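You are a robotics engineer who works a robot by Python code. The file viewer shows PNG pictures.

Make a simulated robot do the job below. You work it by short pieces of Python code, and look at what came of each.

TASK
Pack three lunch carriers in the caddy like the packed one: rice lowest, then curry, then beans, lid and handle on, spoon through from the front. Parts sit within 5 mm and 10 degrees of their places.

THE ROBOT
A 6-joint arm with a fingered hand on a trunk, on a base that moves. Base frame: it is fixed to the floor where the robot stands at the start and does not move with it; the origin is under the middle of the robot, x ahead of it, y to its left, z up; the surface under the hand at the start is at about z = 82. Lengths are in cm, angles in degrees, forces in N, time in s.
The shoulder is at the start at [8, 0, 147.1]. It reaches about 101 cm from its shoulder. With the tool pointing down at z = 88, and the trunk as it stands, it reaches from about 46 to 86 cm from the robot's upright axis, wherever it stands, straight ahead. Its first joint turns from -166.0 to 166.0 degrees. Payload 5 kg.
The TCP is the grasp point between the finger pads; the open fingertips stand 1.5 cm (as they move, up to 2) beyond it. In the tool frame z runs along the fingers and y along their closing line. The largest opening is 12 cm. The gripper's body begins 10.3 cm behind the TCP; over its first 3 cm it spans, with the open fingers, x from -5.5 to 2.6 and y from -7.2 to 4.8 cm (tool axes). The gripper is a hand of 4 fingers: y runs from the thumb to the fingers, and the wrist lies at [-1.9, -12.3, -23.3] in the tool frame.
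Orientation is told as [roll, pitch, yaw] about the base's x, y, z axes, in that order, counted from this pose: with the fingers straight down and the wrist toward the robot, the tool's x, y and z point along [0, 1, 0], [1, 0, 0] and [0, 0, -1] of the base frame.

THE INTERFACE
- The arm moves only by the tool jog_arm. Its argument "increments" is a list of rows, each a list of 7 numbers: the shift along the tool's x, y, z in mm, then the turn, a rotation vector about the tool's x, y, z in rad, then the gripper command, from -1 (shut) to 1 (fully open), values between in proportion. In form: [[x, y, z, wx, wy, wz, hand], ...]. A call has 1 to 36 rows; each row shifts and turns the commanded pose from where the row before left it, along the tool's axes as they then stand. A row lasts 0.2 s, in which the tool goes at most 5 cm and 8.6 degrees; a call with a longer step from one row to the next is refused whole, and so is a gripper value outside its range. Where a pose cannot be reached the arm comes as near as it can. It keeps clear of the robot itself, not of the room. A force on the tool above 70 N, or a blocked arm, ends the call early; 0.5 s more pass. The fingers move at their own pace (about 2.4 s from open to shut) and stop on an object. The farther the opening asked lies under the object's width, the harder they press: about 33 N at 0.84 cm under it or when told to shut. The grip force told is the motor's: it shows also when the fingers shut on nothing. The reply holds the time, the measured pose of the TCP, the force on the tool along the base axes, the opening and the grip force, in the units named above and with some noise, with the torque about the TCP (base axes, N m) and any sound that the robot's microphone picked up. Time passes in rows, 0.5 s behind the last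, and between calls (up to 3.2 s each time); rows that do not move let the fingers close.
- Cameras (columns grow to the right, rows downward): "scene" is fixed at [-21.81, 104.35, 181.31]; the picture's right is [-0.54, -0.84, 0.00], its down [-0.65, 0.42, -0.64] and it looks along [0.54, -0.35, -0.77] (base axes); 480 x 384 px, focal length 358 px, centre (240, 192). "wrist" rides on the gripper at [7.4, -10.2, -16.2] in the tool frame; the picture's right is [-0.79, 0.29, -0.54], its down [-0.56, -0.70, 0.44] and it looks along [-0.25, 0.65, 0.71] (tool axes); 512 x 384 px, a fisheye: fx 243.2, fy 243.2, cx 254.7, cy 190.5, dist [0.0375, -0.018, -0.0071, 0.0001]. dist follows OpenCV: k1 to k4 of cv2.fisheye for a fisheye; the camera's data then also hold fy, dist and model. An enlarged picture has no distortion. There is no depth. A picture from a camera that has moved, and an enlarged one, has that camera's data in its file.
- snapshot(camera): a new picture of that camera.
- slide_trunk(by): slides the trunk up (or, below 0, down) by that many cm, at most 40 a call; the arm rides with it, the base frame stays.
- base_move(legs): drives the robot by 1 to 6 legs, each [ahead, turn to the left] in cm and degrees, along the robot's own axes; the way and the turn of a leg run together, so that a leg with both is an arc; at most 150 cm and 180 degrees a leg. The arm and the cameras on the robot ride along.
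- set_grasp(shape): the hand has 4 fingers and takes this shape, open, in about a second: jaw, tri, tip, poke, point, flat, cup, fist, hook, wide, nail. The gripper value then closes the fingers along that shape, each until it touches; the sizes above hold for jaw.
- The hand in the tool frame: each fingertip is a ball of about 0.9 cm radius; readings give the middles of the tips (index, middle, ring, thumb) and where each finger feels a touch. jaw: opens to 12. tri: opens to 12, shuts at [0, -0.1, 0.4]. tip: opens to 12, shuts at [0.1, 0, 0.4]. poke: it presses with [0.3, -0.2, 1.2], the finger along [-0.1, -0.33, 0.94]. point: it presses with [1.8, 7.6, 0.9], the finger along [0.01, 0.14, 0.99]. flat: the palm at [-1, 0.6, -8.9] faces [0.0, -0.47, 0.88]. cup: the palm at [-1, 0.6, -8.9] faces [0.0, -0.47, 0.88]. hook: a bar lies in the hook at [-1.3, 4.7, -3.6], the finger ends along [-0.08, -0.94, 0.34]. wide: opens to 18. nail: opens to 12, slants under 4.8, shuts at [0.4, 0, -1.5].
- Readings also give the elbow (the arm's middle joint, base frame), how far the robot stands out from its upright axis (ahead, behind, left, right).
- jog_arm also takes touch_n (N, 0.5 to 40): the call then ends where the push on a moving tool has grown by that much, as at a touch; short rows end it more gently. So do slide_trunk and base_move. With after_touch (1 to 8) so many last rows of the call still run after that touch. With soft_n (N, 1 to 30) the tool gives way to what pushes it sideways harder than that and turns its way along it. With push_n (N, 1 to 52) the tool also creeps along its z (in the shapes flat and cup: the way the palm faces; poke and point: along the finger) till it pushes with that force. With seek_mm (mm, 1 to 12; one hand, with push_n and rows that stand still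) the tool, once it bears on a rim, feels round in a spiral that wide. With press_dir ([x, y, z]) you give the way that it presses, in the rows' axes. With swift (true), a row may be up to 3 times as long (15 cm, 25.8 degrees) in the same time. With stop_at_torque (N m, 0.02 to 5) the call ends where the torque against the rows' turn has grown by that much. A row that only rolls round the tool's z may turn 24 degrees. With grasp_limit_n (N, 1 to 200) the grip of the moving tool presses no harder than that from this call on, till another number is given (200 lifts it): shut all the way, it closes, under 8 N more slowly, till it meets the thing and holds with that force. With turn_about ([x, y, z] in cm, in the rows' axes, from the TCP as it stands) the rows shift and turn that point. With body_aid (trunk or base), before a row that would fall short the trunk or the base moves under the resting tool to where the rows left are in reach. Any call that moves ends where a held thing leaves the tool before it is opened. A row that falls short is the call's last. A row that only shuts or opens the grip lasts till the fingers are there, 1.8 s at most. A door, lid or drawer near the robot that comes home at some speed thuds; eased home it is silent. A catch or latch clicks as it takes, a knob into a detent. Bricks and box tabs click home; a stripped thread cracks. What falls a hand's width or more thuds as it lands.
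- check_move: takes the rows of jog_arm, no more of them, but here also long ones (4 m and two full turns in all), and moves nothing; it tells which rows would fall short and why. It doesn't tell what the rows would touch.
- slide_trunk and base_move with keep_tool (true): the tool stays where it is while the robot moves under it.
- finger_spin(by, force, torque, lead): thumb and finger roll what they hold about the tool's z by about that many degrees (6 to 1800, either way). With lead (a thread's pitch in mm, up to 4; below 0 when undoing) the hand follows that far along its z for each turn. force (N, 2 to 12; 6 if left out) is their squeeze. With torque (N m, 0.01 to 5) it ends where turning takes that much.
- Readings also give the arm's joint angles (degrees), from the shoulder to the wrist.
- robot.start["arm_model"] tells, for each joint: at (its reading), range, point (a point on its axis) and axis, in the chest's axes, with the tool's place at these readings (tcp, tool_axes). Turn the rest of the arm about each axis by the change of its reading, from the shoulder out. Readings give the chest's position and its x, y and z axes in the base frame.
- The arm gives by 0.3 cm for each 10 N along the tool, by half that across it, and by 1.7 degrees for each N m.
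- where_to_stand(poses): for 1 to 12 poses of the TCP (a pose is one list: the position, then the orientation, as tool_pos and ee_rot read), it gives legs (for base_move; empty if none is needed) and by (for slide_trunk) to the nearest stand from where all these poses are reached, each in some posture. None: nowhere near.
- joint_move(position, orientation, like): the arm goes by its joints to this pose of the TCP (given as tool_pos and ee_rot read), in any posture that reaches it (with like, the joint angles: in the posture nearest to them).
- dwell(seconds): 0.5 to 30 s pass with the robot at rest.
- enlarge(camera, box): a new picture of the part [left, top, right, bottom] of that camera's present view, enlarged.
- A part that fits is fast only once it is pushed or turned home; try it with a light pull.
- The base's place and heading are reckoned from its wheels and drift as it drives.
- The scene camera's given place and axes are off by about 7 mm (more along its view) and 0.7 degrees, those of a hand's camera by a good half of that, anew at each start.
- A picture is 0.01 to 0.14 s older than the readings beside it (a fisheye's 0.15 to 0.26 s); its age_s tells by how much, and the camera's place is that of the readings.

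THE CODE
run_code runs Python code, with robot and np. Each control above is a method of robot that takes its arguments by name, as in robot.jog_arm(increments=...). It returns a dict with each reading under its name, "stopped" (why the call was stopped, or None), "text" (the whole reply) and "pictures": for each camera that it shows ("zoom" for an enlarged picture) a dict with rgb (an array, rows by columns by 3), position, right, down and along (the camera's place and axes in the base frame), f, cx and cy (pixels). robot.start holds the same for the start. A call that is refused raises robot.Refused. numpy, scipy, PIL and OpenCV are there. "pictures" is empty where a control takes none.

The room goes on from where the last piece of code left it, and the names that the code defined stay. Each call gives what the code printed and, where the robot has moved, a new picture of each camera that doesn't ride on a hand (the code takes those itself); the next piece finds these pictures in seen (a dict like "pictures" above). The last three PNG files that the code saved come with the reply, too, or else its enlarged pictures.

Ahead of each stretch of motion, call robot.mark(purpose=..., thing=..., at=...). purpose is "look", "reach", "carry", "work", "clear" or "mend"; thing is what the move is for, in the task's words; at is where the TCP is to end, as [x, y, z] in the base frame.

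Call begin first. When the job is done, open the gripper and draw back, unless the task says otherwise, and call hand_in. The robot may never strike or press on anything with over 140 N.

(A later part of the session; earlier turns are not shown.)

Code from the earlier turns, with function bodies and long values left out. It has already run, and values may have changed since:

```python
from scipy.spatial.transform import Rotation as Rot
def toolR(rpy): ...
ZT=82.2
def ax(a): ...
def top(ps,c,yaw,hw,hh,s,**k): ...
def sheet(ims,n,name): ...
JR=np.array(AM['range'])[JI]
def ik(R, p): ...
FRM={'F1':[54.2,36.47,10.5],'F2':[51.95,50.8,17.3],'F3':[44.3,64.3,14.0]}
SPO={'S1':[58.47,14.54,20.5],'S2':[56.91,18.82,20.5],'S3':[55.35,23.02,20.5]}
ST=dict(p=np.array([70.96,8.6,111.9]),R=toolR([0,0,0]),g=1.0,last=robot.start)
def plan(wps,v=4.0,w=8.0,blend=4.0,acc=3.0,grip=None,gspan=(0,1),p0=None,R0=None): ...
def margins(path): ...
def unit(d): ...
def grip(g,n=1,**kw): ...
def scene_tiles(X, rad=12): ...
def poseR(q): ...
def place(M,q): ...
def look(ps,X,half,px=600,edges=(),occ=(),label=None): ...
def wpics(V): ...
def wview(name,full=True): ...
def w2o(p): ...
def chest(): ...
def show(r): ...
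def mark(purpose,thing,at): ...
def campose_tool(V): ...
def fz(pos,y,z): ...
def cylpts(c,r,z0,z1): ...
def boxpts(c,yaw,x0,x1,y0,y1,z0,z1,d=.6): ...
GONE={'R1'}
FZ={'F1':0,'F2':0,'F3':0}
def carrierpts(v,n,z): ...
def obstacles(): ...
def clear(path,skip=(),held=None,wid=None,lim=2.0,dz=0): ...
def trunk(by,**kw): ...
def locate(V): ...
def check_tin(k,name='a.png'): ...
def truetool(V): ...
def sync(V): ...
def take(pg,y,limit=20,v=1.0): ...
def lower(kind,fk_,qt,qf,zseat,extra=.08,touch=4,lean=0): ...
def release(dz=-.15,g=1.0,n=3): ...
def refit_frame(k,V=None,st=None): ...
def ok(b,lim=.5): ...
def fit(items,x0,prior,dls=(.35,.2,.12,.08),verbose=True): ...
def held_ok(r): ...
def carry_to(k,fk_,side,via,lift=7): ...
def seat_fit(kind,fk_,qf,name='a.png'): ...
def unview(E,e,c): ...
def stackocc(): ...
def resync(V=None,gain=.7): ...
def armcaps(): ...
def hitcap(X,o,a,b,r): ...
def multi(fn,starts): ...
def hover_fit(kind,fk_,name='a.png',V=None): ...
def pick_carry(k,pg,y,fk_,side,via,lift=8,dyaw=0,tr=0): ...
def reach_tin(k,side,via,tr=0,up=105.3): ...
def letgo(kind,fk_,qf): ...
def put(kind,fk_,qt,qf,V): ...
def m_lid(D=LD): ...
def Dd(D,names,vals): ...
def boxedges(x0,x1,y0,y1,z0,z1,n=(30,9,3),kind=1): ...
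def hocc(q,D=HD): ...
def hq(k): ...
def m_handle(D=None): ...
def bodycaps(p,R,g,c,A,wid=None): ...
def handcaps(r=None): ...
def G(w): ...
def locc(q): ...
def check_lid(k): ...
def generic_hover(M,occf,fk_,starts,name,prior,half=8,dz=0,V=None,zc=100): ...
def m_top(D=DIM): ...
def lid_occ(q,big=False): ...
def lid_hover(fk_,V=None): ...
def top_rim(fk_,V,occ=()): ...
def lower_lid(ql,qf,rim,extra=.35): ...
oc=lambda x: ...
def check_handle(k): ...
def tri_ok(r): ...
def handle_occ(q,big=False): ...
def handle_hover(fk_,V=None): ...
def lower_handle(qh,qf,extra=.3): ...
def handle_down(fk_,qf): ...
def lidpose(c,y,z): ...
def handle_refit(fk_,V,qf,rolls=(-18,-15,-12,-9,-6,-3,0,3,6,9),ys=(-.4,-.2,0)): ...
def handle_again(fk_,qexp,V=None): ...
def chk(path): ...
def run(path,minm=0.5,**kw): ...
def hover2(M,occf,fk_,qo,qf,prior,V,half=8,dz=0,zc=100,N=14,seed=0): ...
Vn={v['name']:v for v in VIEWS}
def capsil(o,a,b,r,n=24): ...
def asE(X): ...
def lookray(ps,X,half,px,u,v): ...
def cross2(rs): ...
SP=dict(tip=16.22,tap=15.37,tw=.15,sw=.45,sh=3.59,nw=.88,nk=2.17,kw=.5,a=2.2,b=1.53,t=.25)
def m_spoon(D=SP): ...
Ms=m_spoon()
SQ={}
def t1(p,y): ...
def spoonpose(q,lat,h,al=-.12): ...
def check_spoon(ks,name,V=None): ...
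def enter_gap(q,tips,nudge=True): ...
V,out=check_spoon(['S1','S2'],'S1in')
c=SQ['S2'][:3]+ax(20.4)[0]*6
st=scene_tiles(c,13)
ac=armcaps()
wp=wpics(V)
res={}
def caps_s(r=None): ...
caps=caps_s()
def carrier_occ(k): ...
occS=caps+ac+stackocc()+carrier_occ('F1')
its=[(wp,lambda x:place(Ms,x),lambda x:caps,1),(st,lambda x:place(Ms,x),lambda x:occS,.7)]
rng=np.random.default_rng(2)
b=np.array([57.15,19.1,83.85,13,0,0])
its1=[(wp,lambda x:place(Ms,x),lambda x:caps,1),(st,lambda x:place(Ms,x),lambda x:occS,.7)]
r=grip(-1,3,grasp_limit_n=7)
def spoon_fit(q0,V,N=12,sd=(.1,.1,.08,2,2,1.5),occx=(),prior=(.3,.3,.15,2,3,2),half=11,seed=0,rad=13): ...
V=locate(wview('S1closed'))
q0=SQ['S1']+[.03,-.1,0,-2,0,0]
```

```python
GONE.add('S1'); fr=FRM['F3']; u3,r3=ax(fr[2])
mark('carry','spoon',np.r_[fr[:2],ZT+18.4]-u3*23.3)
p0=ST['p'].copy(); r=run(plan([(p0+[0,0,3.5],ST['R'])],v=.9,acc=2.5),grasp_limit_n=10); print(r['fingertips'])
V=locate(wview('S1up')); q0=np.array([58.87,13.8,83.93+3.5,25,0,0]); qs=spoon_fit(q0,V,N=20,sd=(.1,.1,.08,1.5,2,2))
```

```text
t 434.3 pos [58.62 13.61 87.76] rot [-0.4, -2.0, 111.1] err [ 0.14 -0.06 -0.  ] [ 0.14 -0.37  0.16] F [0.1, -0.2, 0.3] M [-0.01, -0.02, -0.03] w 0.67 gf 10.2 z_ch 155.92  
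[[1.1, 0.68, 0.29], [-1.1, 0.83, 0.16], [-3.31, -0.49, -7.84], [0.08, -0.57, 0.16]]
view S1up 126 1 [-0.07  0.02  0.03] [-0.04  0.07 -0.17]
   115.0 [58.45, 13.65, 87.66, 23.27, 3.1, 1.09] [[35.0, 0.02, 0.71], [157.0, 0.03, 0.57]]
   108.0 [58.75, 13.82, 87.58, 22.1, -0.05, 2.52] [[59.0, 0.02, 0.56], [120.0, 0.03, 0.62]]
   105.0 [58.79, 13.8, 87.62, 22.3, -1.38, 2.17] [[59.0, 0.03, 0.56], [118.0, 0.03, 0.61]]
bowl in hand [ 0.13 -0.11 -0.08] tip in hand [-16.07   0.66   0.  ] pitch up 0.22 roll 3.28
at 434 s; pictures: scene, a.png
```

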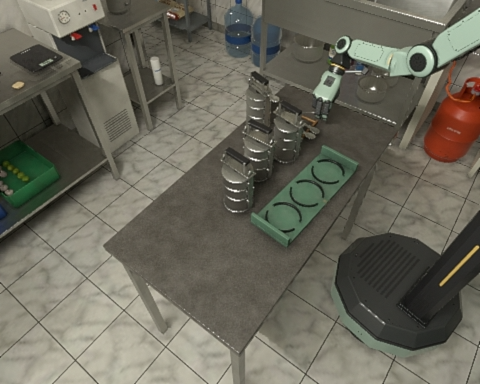

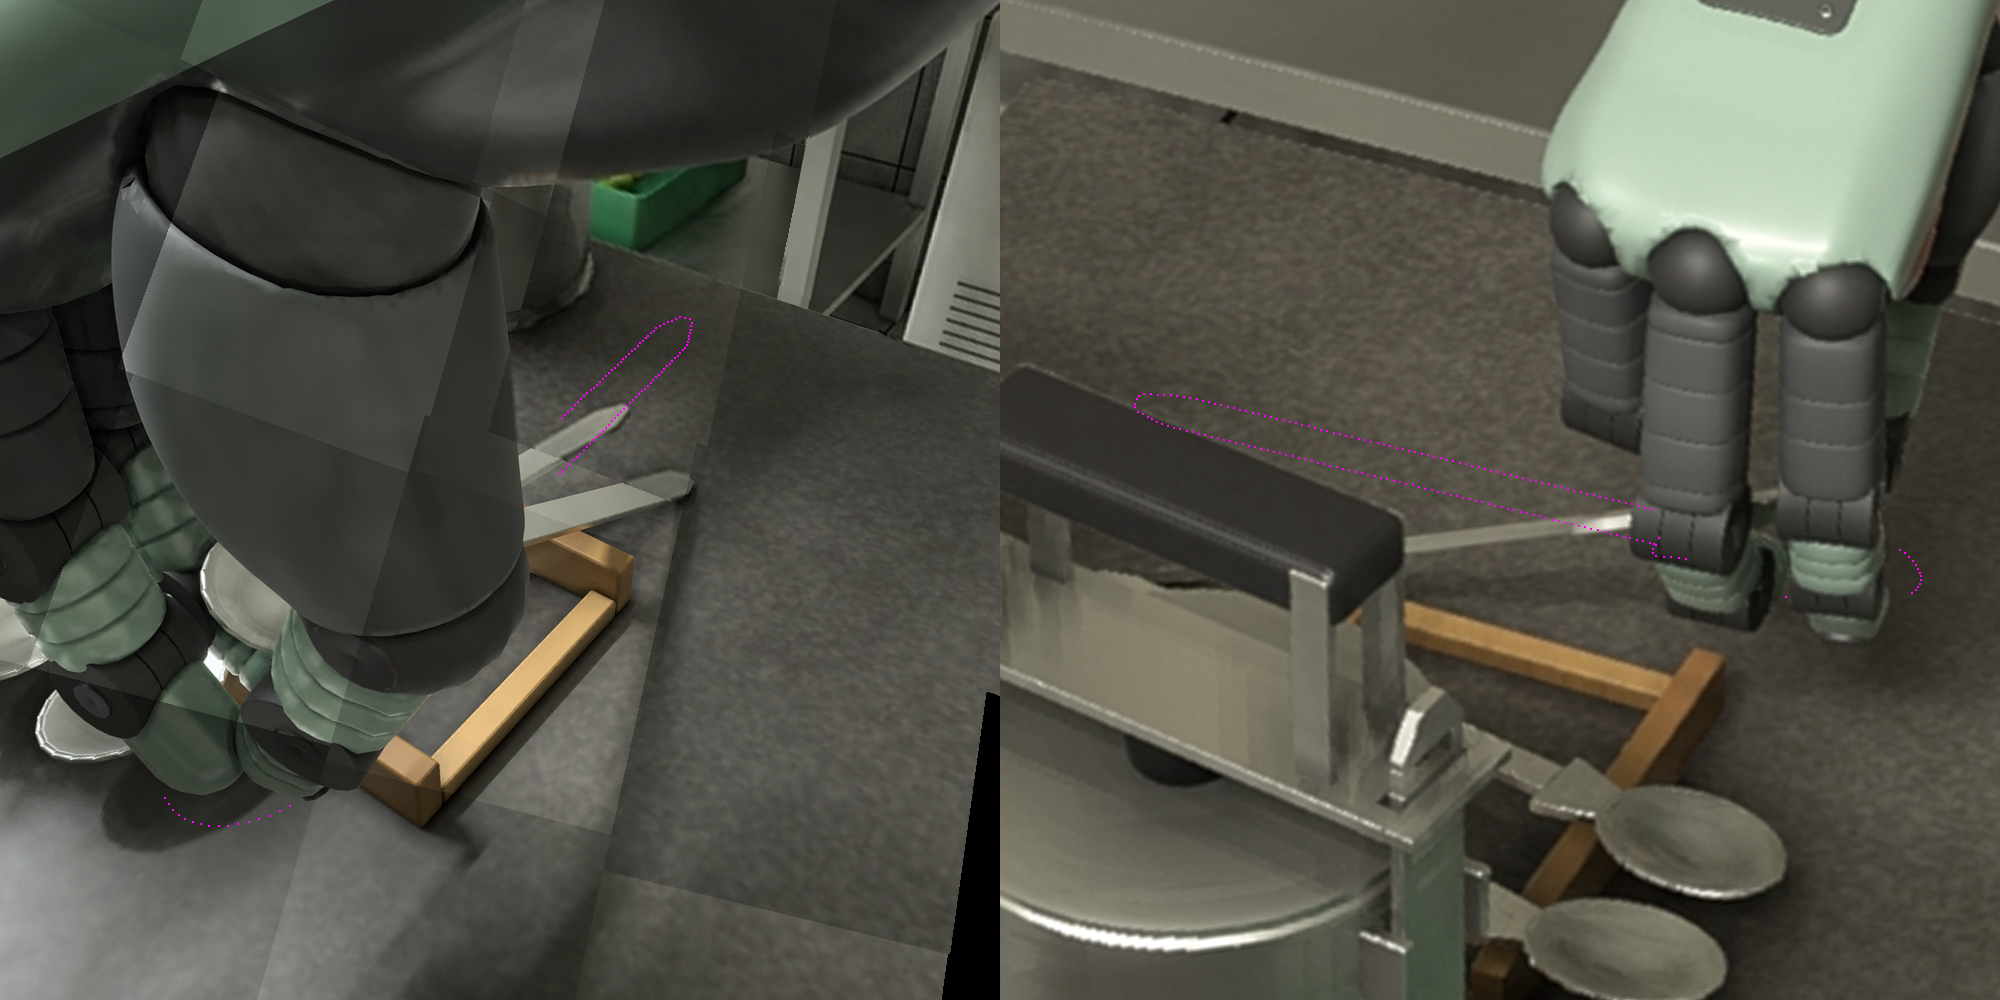

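```python
print(ST['last']['text'])
p,R=truetool(V); wp=wpics(V); c=p+R@[-5,0,0]; st=scene_tiles(c,14)
rng=np.random.default_rng(0); caps=caps_s(); caps=caps[:6]+[(a,b,rr*.95) for a,b,rr in caps[6:]]; occS=caps+armcaps()+stackocc()+carrier_occ('F1')
its=[(wp,lambda x:place(Ms,x),lambda x:caps,1),(st,lambda x:place(Ms,x),lambda x:occS,.7)]
u,rr=ax(22); starts=[]
for i in range(80):
    pit=rng.uniform(14,26); b=p+R@[rng.uniform(-1.2,0),rng.uniform(-.3,.5),rng.uniform(-3,-1.5)]; t=-rr*pit+u*rng.normal()*6
    starts.append(np.r_[b,rng.uniform(19,26),t[:2]])
q=multi(lambda q:fit(its,q,[.5,.5,.5,3,5,5],dls=(.5,.35,.2,.12,.07),verbose=False),starts)
Rs=poseR(q); print('bowl in hand',R.T@(q[:3]-p),'tip',q[:3]+Rs@[SP['tip'],0,0],'pitch',np.degrees(np.arcsin(Rs[2,0])),'roll',np.degrees(np.arcsin(Rs[2,1])))
sheet([look(wp,c,11,1000,[place(Ms,q)]),look(st,c,11,1000,[place(Ms,q)])],2,'a.png')
sheet([look(wp,p+[0,0,1],4,900),look(st,p+[0,0,1],5,900)],2,'b.png')
```

```text
time: 434.3
tool_pos: [58.87, 14.21, 87.76]
ee_rot: [-0.4, -2.0, 111.1]
ft_force: [0.1, -0.2, 0.3]
moment: [-0.01, -0.02, -0.03]
gripper_width: 0.67
gripper_force: 10.2
shape: tri
fingertips: [[1.1, 0.68, 0.29], [-1.1, 0.83, 0.16], [-3.31, -0.49, -7.84], [0.08, -0.57, 0.16]]
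joint angles: [10.5, 28.7, 0.0, 48.1, 36.3, -92.2, -114.7]
elbow: [33.28, 2.3, 121.97]
joints allow a turn about the tool's z of: [250.0, -30.0]
trunk travel left (down, up): [-83.9, 0.1]
robot x, y, heading: [2.22, 1.22, 10.8]
stands out: [67.5, 29.6, 33.8, 33.8]
chest position: [2.19, 1.11, 155.92]
chest axes: [[0.9831, 0.1831, 0.0], [-0.1831, 0.9831, 0.0], [0.0, 0.0, 1.0]]
   229.0 [59.63, 14.76, 89.36, 14.12, 12.32, 29.54] [[140.0, 0.01, 0.84], [143.0, 0.02, 0.78]]
   194.0 [59.27, 14.26, 90.03, 18.6, -6.54, 24.49] [[156.0, 0.01, 0.83], [84.0, 0.01, 0.77]]
   193.0 [59.49, 14.2, 89.94, 19.27, -5.86, 25.01] [[161.0, 0.02, 0.78], [103.0, 0.03, 0.65]]
bowl in hand [-1.38  0.58 -1.74] tip [73.54 19.48 82.47] pitch -25.12328190133373 roll 18.4951628671738
at 434 s; pictures: a.png, b.png
```

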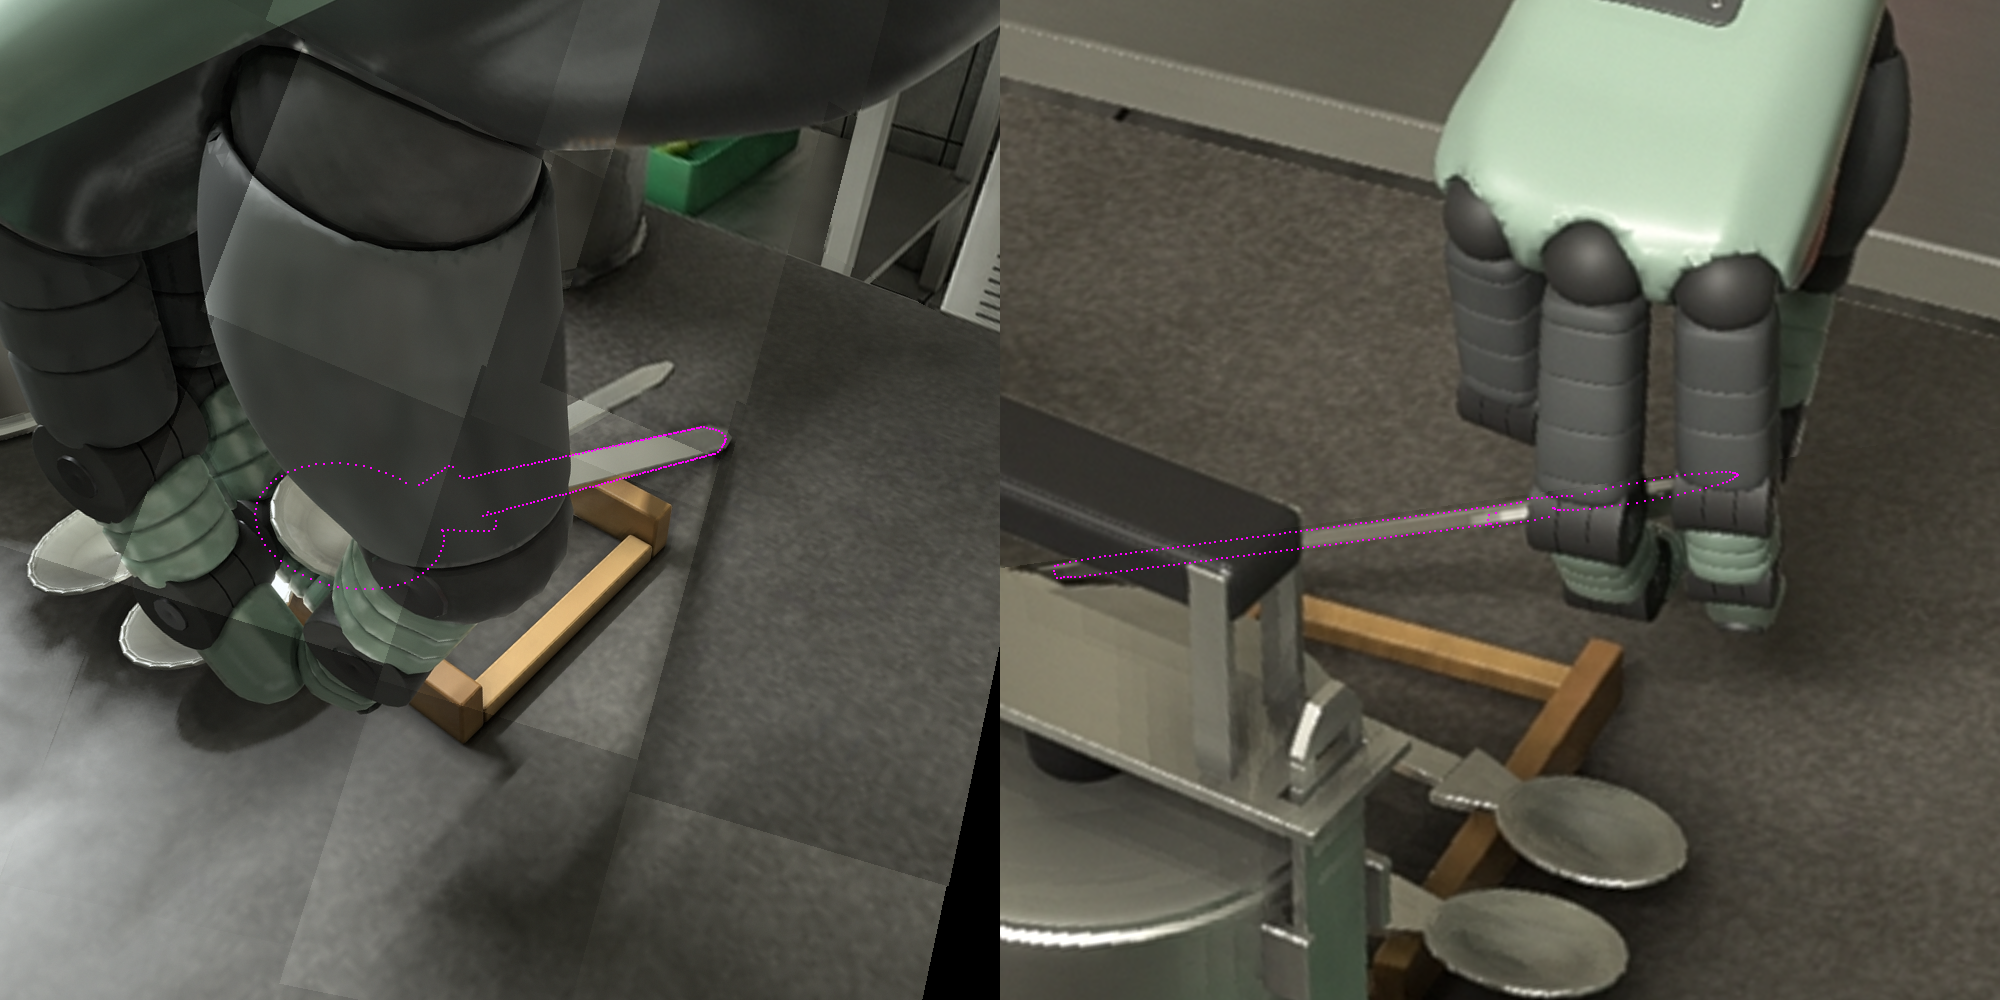

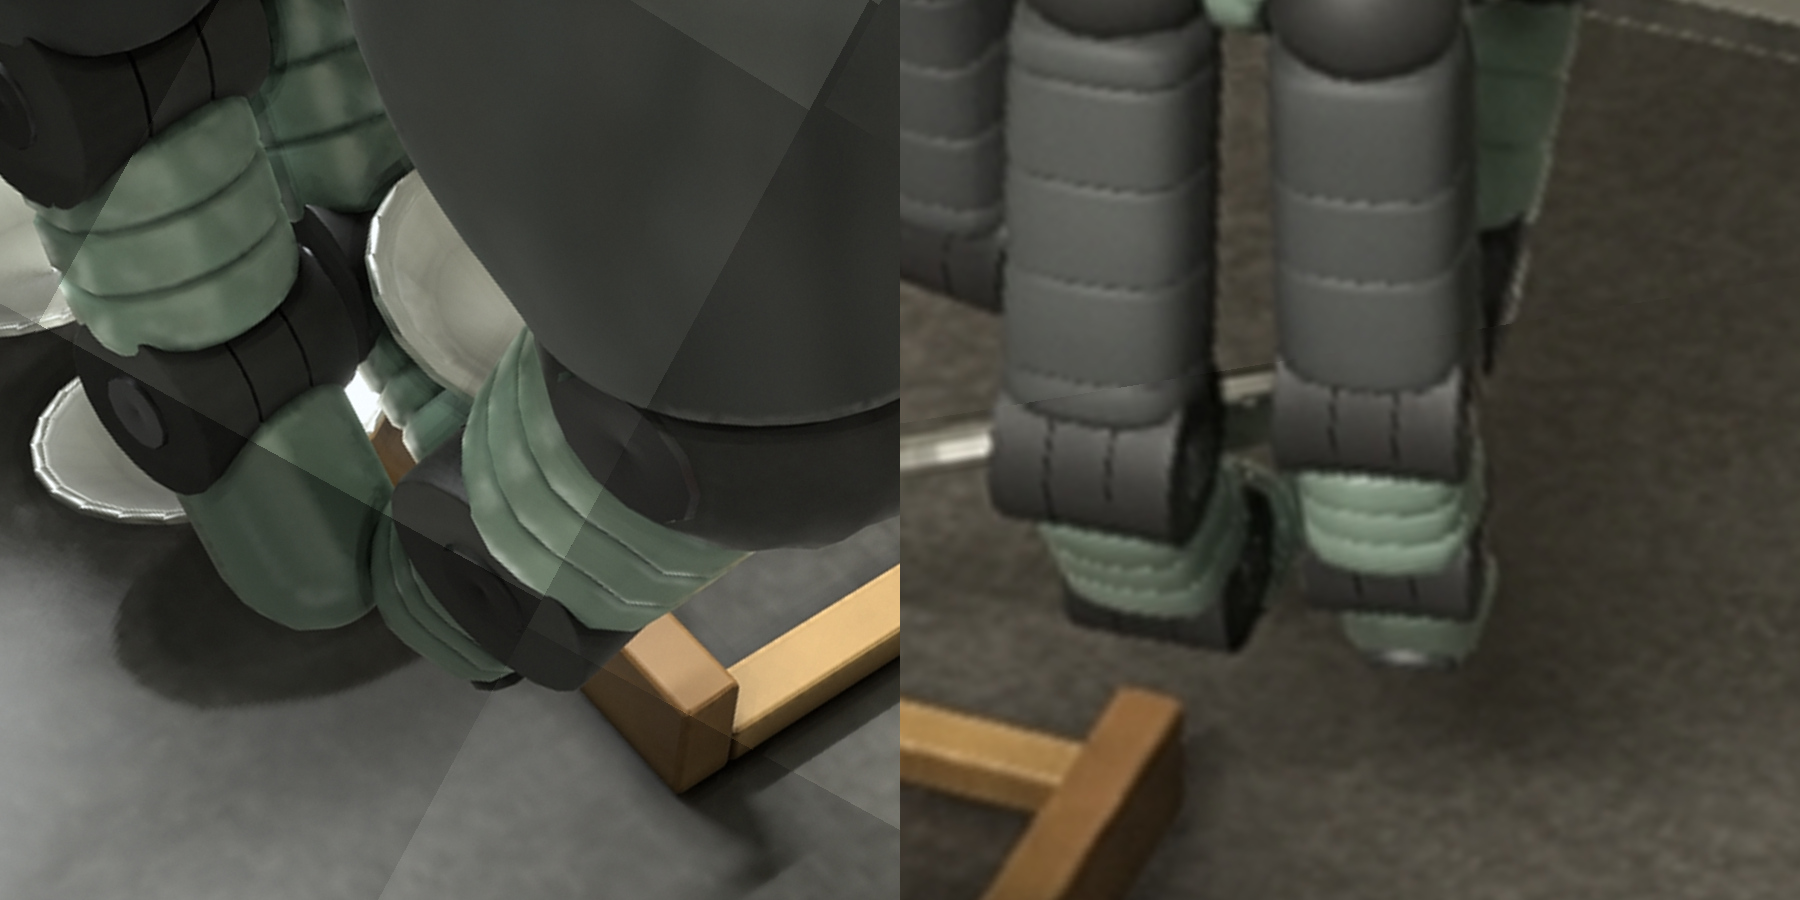

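```python
u,rr=ax(20.4); p0,R0=ST['p'].copy(),ST['R'].copy()
mark('mend','spoon',p0-u*1.0-[0,0,3.75])
path=[(p0-u*1.0*(1-(1-s)**1.4)-[0,0,3.75*s],R0,ST['g']) for s in (.04,.11,.2,.3,.4,.5,.6,.7,.8,.88,.95,1)]
r=run(path,touch_n=3); V=locate(wview('S1back')); p,R=truetool(V); wp=wpics(V); c=p+R@[-5,0,0]; st=scene_tiles(c,14)
sheet([look(wp,c,11,1000),look(st,c,11,1000)],2,'a.png')
```

```text
t 435.5 pos [58.57 13.58 87.2 ] rot [-0.4, -2.3, 111.2] err [0. 0. 0.] [0. 0. 0.] F [-0.3, 0.1, 0.0] M [-0.03, 0.0, 0.02] w 0.0 gf 9.8 z_ch 155.92 STOP stopped in row 4: the held thing left the tool; the commanded pose is now the measured one
    {'stopped in row 4': 'the held thing left the tool; the commanded pose is now the measured one'}
view S1back 88 0 [-0.02 -0.04  0.09] [0.1  0.08 0.08]
at 435 s; pictures: scene, a.png
```

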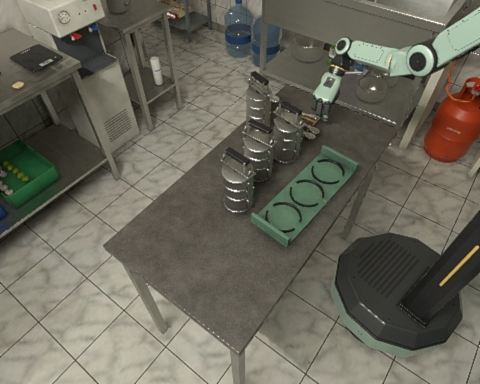

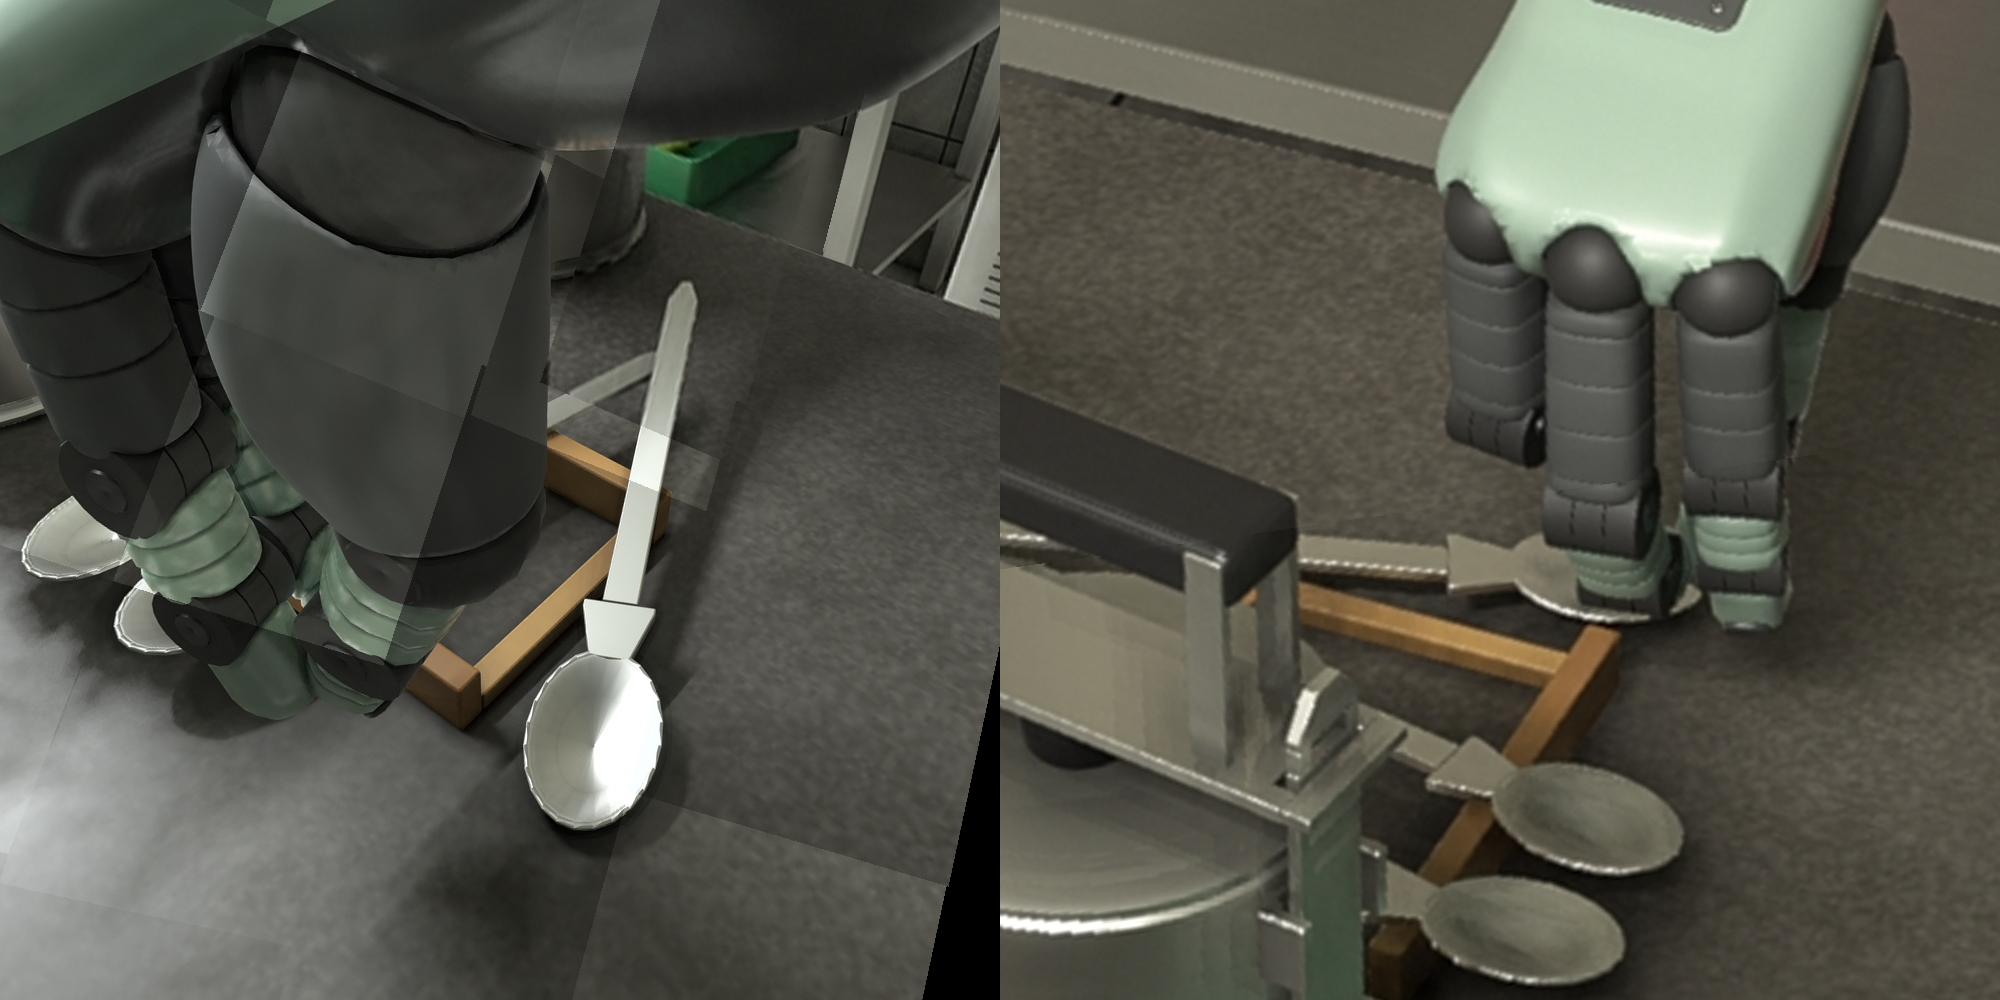

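```python
print(ST['last']['text'])
o,d=lookray(wp,c,11,1000,594,740); b=o+d*(82.8-o[2])/d[2]
tip,e=cross2([lookray(wp,c,11,1000,686,283),lookray(st,c,11,1000,10,540)]); print(b,tip,e)
o,d=lookray(wp,c,11,1000,686,283); ts=np.linspace(15,40,500); X=o+d*ts[:,None]; dd=np.linalg.norm(X-b,axis=1)-16.22; i=np.nonzero(dd[1:]*dd[:-1]<0)[0]; print(X[i]); tip=X[i[-1]]
dv=unit(tip-b); yw=np.degrees(np.arctan2(dv[1],dv[0])); pit=np.degrees(np.arcsin(dv[2])); u_,r_=ax(yw); q0=np.r_[b,yw,(r_*pit)[:2]]; print(q0,pit)
qs=spoon_fit(q0,V,N=20,sd=(.1,.1,.1,1,2,2))
```

```text
time: 435.5
tool_pos: [58.82, 14.18, 87.2]
ee_rot: [-0.4, -2.3, 111.2]
ft_force: [-0.3, 0.1, 0.0]
moment: [-0.03, 0.0, 0.02]
gripper_width: 0.0
gripper_force: 9.8
shape: tri
fingertips: [[1.11, 0.47, 0.47], [-1.03, 0.54, 0.44], [-3.29, -0.8, -7.07], [0.0, -0.6, 0.26]]
joint angles: [10.5, 29.0, 0.0, 46.7, 36.3, -91.3, -115.5]
elbow: [33.02, 2.47, 122.12]
joints allow a turn about the tool's z of: [240.0, -20.0]
trunk travel left (down, up): [-83.9, 0.1]
robot x, y, heading: [2.22, 1.22, 10.8]
stands out: [67.4, 29.6, 33.8, 33.8]
chest position: [2.2, 1.1, 155.92]
chest axes: [[0.9831, 0.1831, -0.0001], [-0.1831, 0.9831, 0.0], [0.0001, 0.0, 1.0]]
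stopped in row 4: the held thing left the tool; the commanded pose is now the measured one
[63.46 11.57 82.8 ] [72.71 21.95 85.62] 0.8737470406482487
[[74.46 23.21 85.22]]
[63.46 11.57 82.8  46.66  6.26 -5.91] 8.608485895171123
   373.0 [63.5, 11.68, 82.83, 46.12, 2.75, -9.27] [[293.0, 0.01, 0.91], [123.0, 0.02, 0.85]]
   372.0 [63.5, 11.68, 82.83, 46.09, 2.48, -9.52] [[293.0, 0.01, 0.91], [126.0, 0.02, 0.83]]
   355.0 [63.45, 11.62, 82.97, 46.72, 8.89, -2.29] [[290.0, 0.01, 0.93], [129.0, 0.03, 0.66]]
bowl in hand [-3.92 -3.79  4.23] tip in hand [-18.37   3.31   2.24] pitch up 8.40 roll -4.76
at 435 s; pictures: a.png
```

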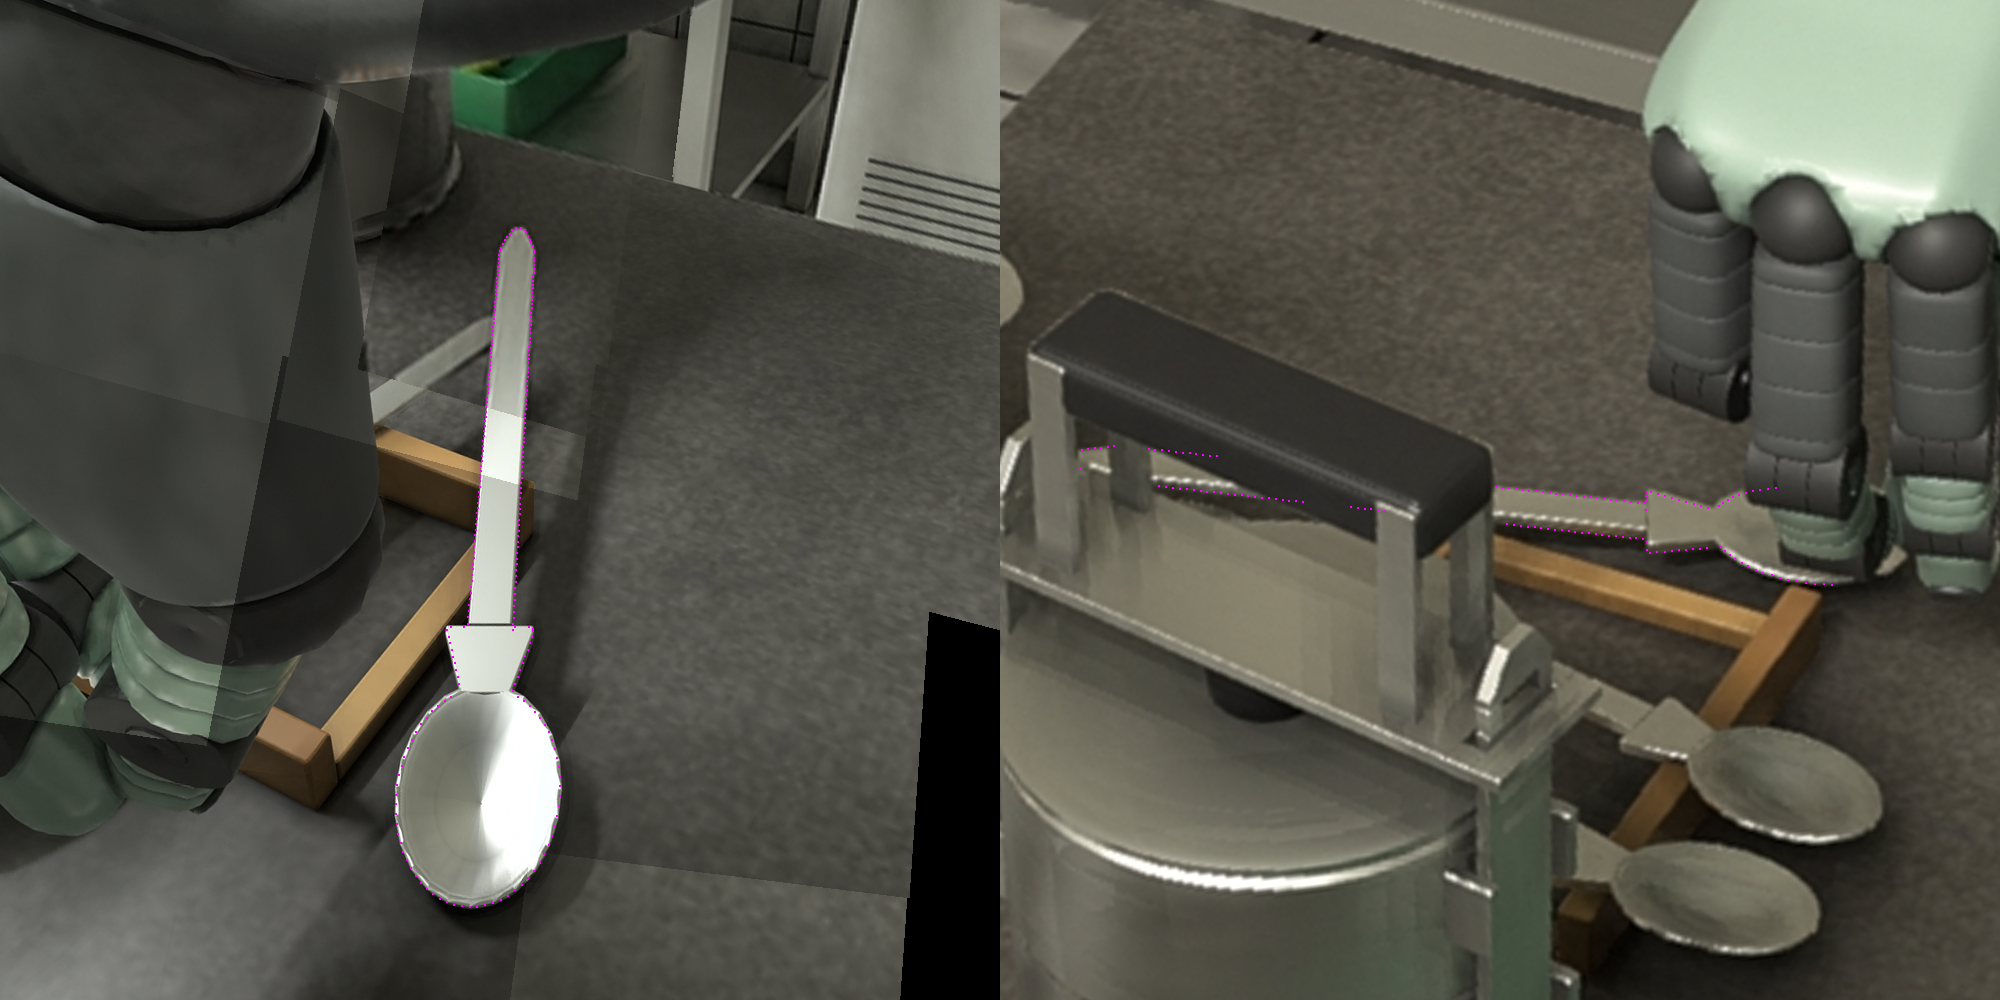

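```python
SQ['S1']=qs.copy(); GONE.discard('S1'); SPO['S1']=[qs[0],qs[1],qs[3]]; resync(V)
def pitched(y,side,pit):
    # hand for a spoon of heading y whose tip is raised by pit in the hand
    u,rr=ax(y); return Rot.from_rotvec(np.radians(-rr*pit)).as_matrix()@toolR([0,0,y+90*side])
c,A=chest()
def mg(p,R):
    q=ik(A.T@R,A.T@(np.array(p)-c)); return None if q is None else (round(float(min((q-JR[:,0]).min(),(JR[:,1]-q).min(),q[2]-20)),1),np.round(q).astype(int).tolist())
for side in (1,-1):
    print('side',side,'pick',mg([63.5,11.7,83.4],toolR([0,0,46.1+90*side])),mg([63.5,11.7,88],toolR([0,0,46.1+90*side])))
    for k,fr in FRM.items():
        u,rr=ax(fr[2]); print(k,[mg(np.r_[fr[:2],ZT+18.5]-u*d,pitched(fr[2],side,8.4)) for d in (23.5,16,9.2)])
```

```text
resync [-0.15  0.03 -0.11] [-0.13 -0.08 -0.2 ]
side 1 pick None None
F1 [(13.3, [-21, -4, 114, 38, -102, -58]), (12.5, [-18, 6, 103, 39, -102, -61]), (13.6, [-15, 15, 91, 39, -101, -65])]
F2 [(20.1, [-37, 7, 102, 36, -95, -52]), (20.5, [-32, 16, 89, 37, -95, -57]), (22.8, [-30, 26, 75, 37, -92, -62])]
F3 [(34.4, [-55, 17, 89, 29, -81, -36]), (34.9, [-49, 24, 77, 31, -80, -43]), (37.2, [-45, 33, 63, 33, -78, -50])]
side -1 pick (43.2, [-11, 15, 63, -37, -65, 77]) (42.7, [-11, 13, 74, -35, -72, 71])
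F1 [(-24.6, [-53, 12, 96, -26, -140, 123]), (-18.9, [-47, 19, 86, -29, -134, 116]), (-12.8, [-42, 27, 74, -30, -128, 114])]
F2 [(-18.8, [-62, 26, 75, -22, -134, 130]), (-11.3, [-56, 34, 61, -24, -126, 126]), (-1.3, [-52, 45, 41, -24, -116, 125])]
F3 [None, None, None]
at 435 s; pictures: none, as the robot has not moved
```

```python
for dz in (0,-3,-5,-7,-10,-14):
    out=[]
    for y in (136,126,116):
        q=ik(A.T@toolR([0,0,y]),A.T@(np.array([63.5,11.7,83.4])-c-[0,0,dz])); out.append(None if q is None else np.round(q).astype(int).tolist())
    print(dz,out)
p,R=truetool(V); st=scene_tiles(p+[0,0,4],10)
sheet([look(st,p+R@[-2,1,-4],6,900)],1,'a.png')
cc=p+R@[-5,0,0]
for xh in (-2.4,-2.6,-2.8):
    o,d=lookray(st,cc,11,1000,540,432); ot=R.T@(o-p); dt=R.T@d; print(ot+dt*(xh-ot[0])/dt[0])
```

```text
0 [None, None, None]
-3 [None, None, None]
-5 [None, None, None]
-7 [None, None, [11, 41, 30, 32, -91, -122]]
-10 [None, [10, 43, 33, 30, -98, -127], [11, 38, 42, 33, -98, -117]]
-14 [[8, 44, 39, 27, -108, -132], [10, 40, 46, 31, -107, -122], [11, 36, 53, 34, -105, -113]]
[-2.4   4.23 -5.27]
[-2.6   3.73 -4.9 ]
[-2.8   3.23 -4.53]
at 435 s; pictures: a.png
```

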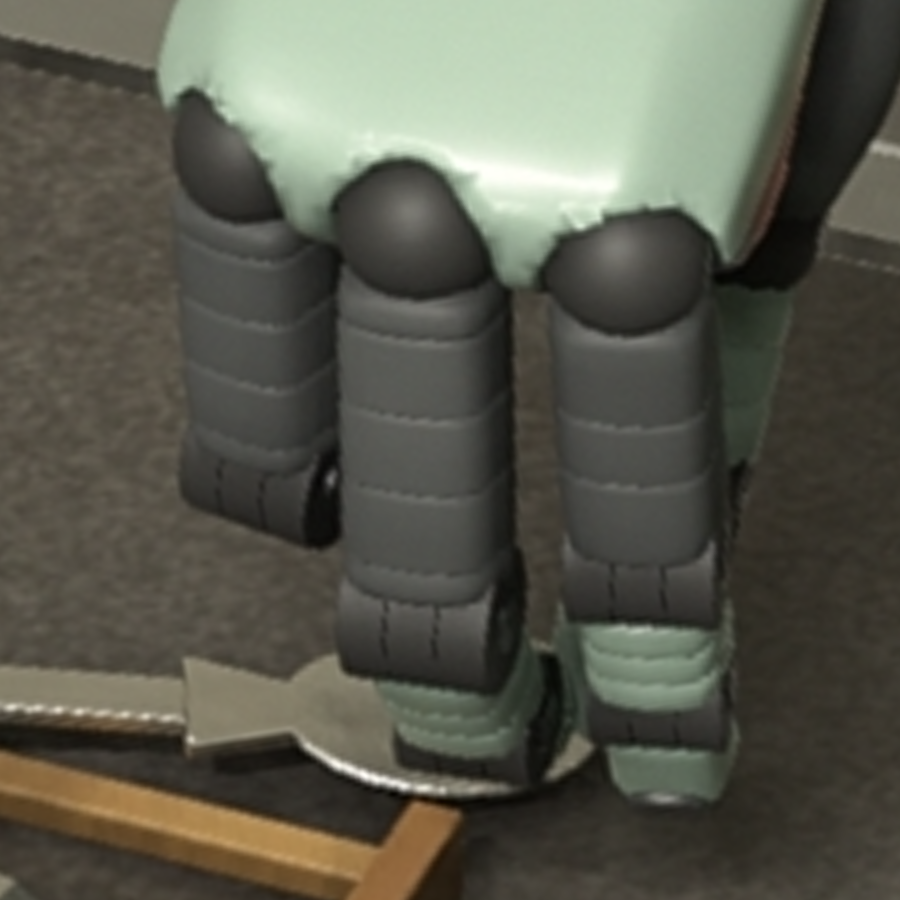

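```python
q=SQ['S1']; Rs=poseR(q); u1,r1=ax(q[3])
for s_ in (5.4,):
    P=q[:3]+Rs@[s_,0,0]; print(P)
    for dz in (-14,-17,-20,-24,-28):
        out=[]
        for pp,y in ((P+[0,0,.4],136),(P+[0,0,3],136),(np.array([63.8,16.0,84.4]),110.4),(np.array([63.8,16.0,86.4]),110.4),(np.array([58.7,14.2,84.4]),110.4)):
            qq_=ik(A.T@toolR([0,0,y]),A.T@(pp-c-[0,0,dz])); out.append(None if qq_ is None else (int(qq_[2]),int(qq_[4])))
        print(dz,out)
u,rr=ax(20.4); cc=np.array([58.64,14.33,0])+u*6+rr*1.5
ims=[top(wpics(Vn['C0']),cc+[0,0,z],20.4,3,6,80,grid=.5,label=str(z)) for z in (82.6,)]+[top(wpics(V),cc+[0,0,z],20.4,3,6,80,grid=.5,label=str(z)) for z in (82.6,83.62)]+[top(wpics(Vn['L1pre']),cc+[0,0,82.6],20.4,3,6,80,grid=.5)]
sheet(ims,4,'a.png')
```

```text
[67.18 15.55 83.62]
-14 [None, None, (57, -102), (61, -104), (72, -108)]
-17 [(19, -100), (32, -108), (62, -106), (65, -108), (77, -111)]
-20 [(34, -109), (40, -114), (67, -110), (70, -112), (81, -115)]
-24 [(43, -116), (48, -120), (72, -114), (74, -117), (85, -120)]
-28 [(50, -122), (53, -125), (76, -119), (78, -121), (89, -124)]
at 435 s; pictures: a.png
```

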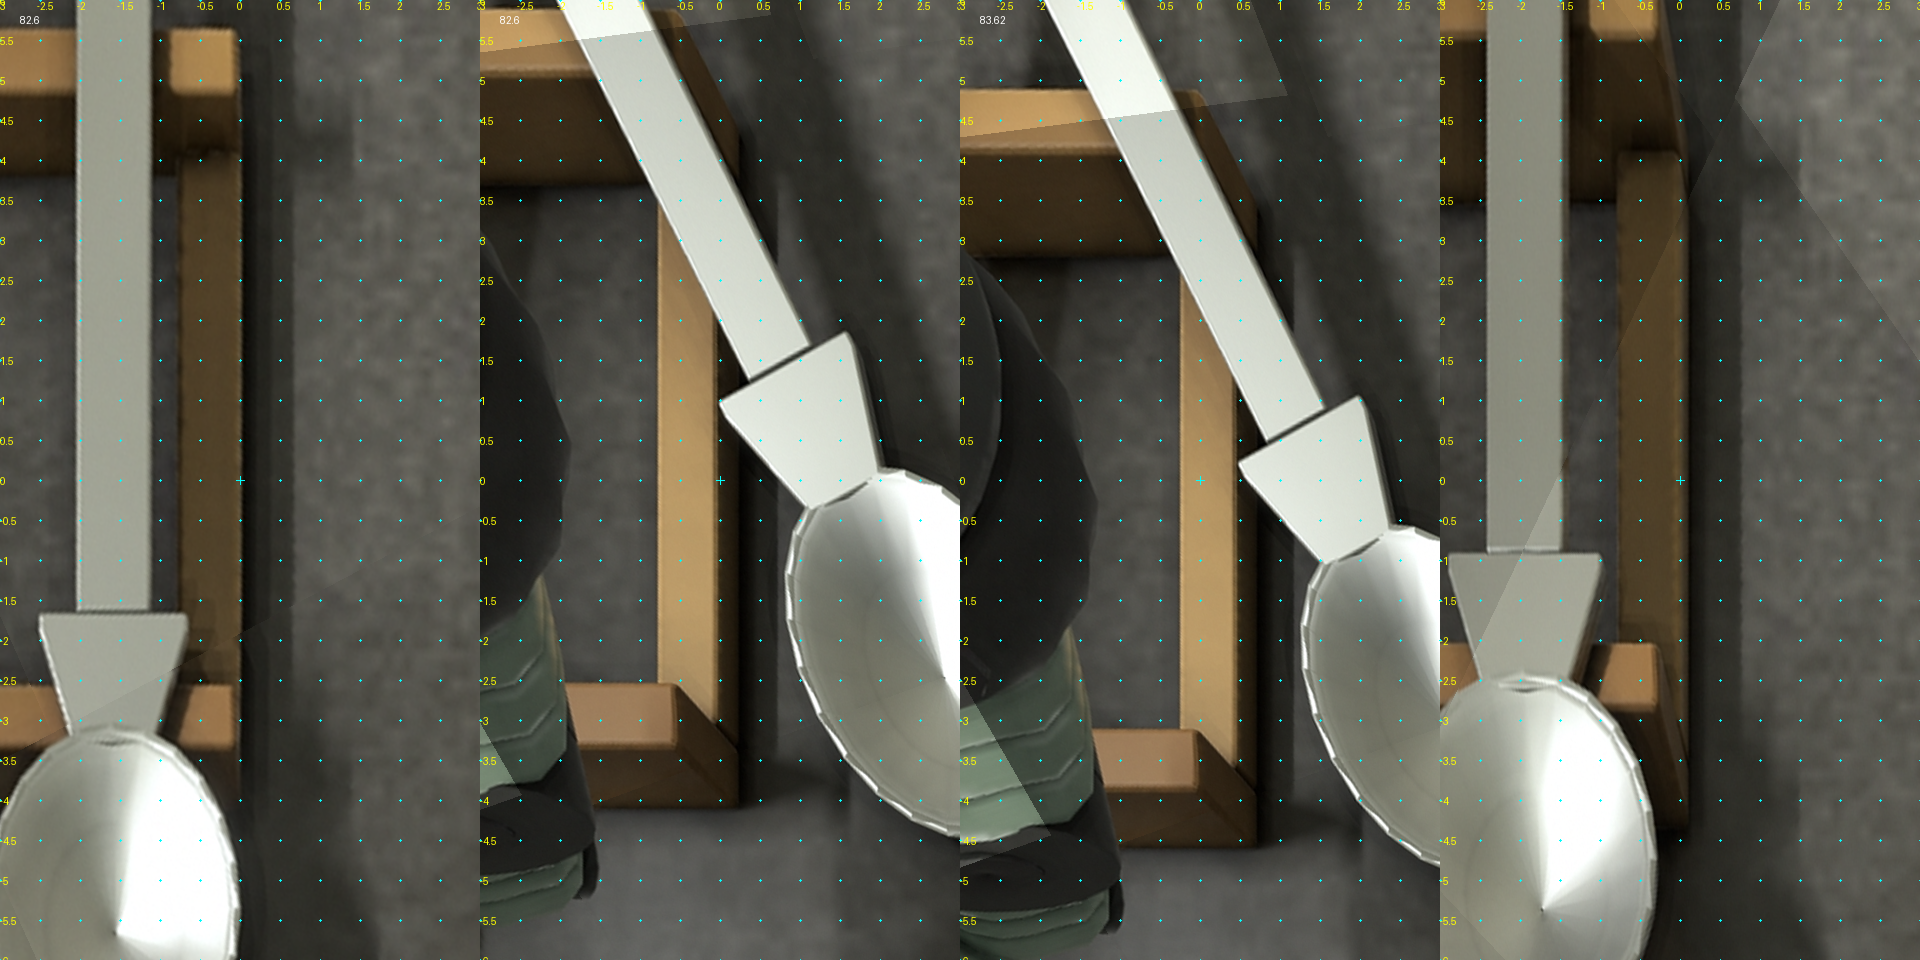

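```python
def shankpose(q,s_,h,roll=-3.0,pit=None):
    Rs=poseR(q); u,rr=ax(q[3]); pit=np.degrees(np.arcsin(Rs[2,0])) if pit is None else pit
    R=Rot.from_rotvec(np.radians(rr*pit)).as_matrix()@toolR([0,0,q[3]+90])@Rot.from_rotvec([np.radians(roll),0,0]).as_matrix()
    return q[:3]+Rs@[s_,0,0]-R@[0,0,.38]+[0,0,h],R
pg,Rg=shankpose(SQ['S1'],5.62,.05); print(pg)
qr=np.array([58.64,14.33,83.91,20.4,0,0]); qr[:3]+=ax(20.4)[1]*.3; pr,Rr=shankpose(qr,5.62,.05)
for dz in (-10,-11,-12,-13,-14,-15,-17):
    out=[]
    for pp,R_ in ((pg,Rg),(pg+[0,0,2],Rg),(pr,Rr),(pr+[0,0,2],Rr),(np.array([58.7,14.2,86]),Rr)):
        qq_=ik(A.T@R_,A.T@(pp-c-[0,0,dz])); out.append(None if qq_ is None else (int(qq_[2]),int(qq_[4])))
    print(dz,out)
```

```text
[67.3  15.65 84.07]
-10 [None, None, (43, -95), (49, -98), (66, -104)]
-11 [None, None, (46, -96), (51, -100), (68, -106)]
-12 [None, None, (49, -98), (53, -101), (69, -107)]
-13 [None, (23, -99), (51, -100), (55, -103), (71, -108)]
-14 [None, (29, -102), (53, -101), (57, -104), (73, -110)]
-15 [(23, -99), (33, -104), (55, -103), (59, -105), (74, -111)]
-17 [(33, -104), (39, -108), (59, -105), (62, -108), (77, -113)]
at 435 s; pictures: none, as the robot has not moved
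```

```python
mark('mend','spoon',pg); r=trunk(-15.7,keep_tool=True); c,A=chest()
pre=pg+[0,0,1.7]
path=plan([(pre+[-2,-.4,1.0],Rot.from_rotvec([0,0,np.radians(-5)]).as_matrix()@Rg,1.5),(pre,Rg)],v=1.8,w=5,grip=G(2.1),gspan=(0,.7))
b=clear(path,skip=('S1','S2')); print(np.round(margins(path)[0]))
r=run(path,minm=0)
def tips_rel(V,q):
    p,R=truetool(V); F=np.array(ST['last']['fingertips'])@R.T+p; u,rr=ax(q[3]); Rs=poseR(q); x=Rs[:,0]; y=unit(np.cross([0,0,1],x)); z=np.cross(x,y)
    T=(F[[0,1,3]]-q[:3])@np.array([x,y,z]).T; print('tips (along,left,up)',np.round(T,2).tolist(),'true-cmd',p-ST['p']); return T
V=locate(wview('S1shank')); qs=spoon_fit(SQ['S1'],V,N=6,sd=(.05,.05,.05,.5,1,1)); T=tips_rel(V,qs)
```

```text
t 438.4 pos [58.6  13.47 87.3 ] rot [-0.4, -2.3, 111.2] err [ 0.13 -0.13  0.18] [0.09 0.06 0.14] F [1.1, 0.2, 0.4] M [-0.03, 0.0, -0.02] w 0.0 gf 10.2 z_ch 140.25  
rows 9 clearance under 2.0: {}
[ 1.  1.  2.  2.  3.  4.  6.  9. 10.]
t 440.7 pos [67.45 15.64 86.12] rot [-8.3, -2.7, 137.1] err [ 0.15 -0.02  0.35] [-0.26 -0.12  0.02] F [0.9, -1.2, -0.1] M [0.02, 0.0, 0.01] w 2.12 gf 0.1 z_ch 140.25  
view S1shank 87 2 [0.05 0.03 0.11] [ 0.15  0.02 -0.05]
   216.0 [63.48, 11.65, 82.87, 46.08, 1.08, -10.67] [[151.0, 0.01, 0.77], [124.0, 0.02, 0.81]]
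   215.0 [63.48, 11.65, 82.87, 46.08, 1.08, -10.68] [[149.0, 0.01, 0.78], [123.0, 0.02, 0.8]]
   214.0 [63.48, 11.65, 82.87, 46.08, 1.06, -10.69] [[150.0, 0.01, 0.77], [124.0, 0.02, 0.8]]
bowl in hand [ 6.08 -0.14  2.21] tip in hand [-10.14  -0.05   2.27] pitch up 8.16 roll -6.91
tips (along,left,up) [[4.91, 1.87, 1.97], [7.14, 1.97, 1.85], [5.99, -1.89, 1.87]] true-cmd [0.09 0.13 0.17]
at 441 s; pictures: scene, a.png
```

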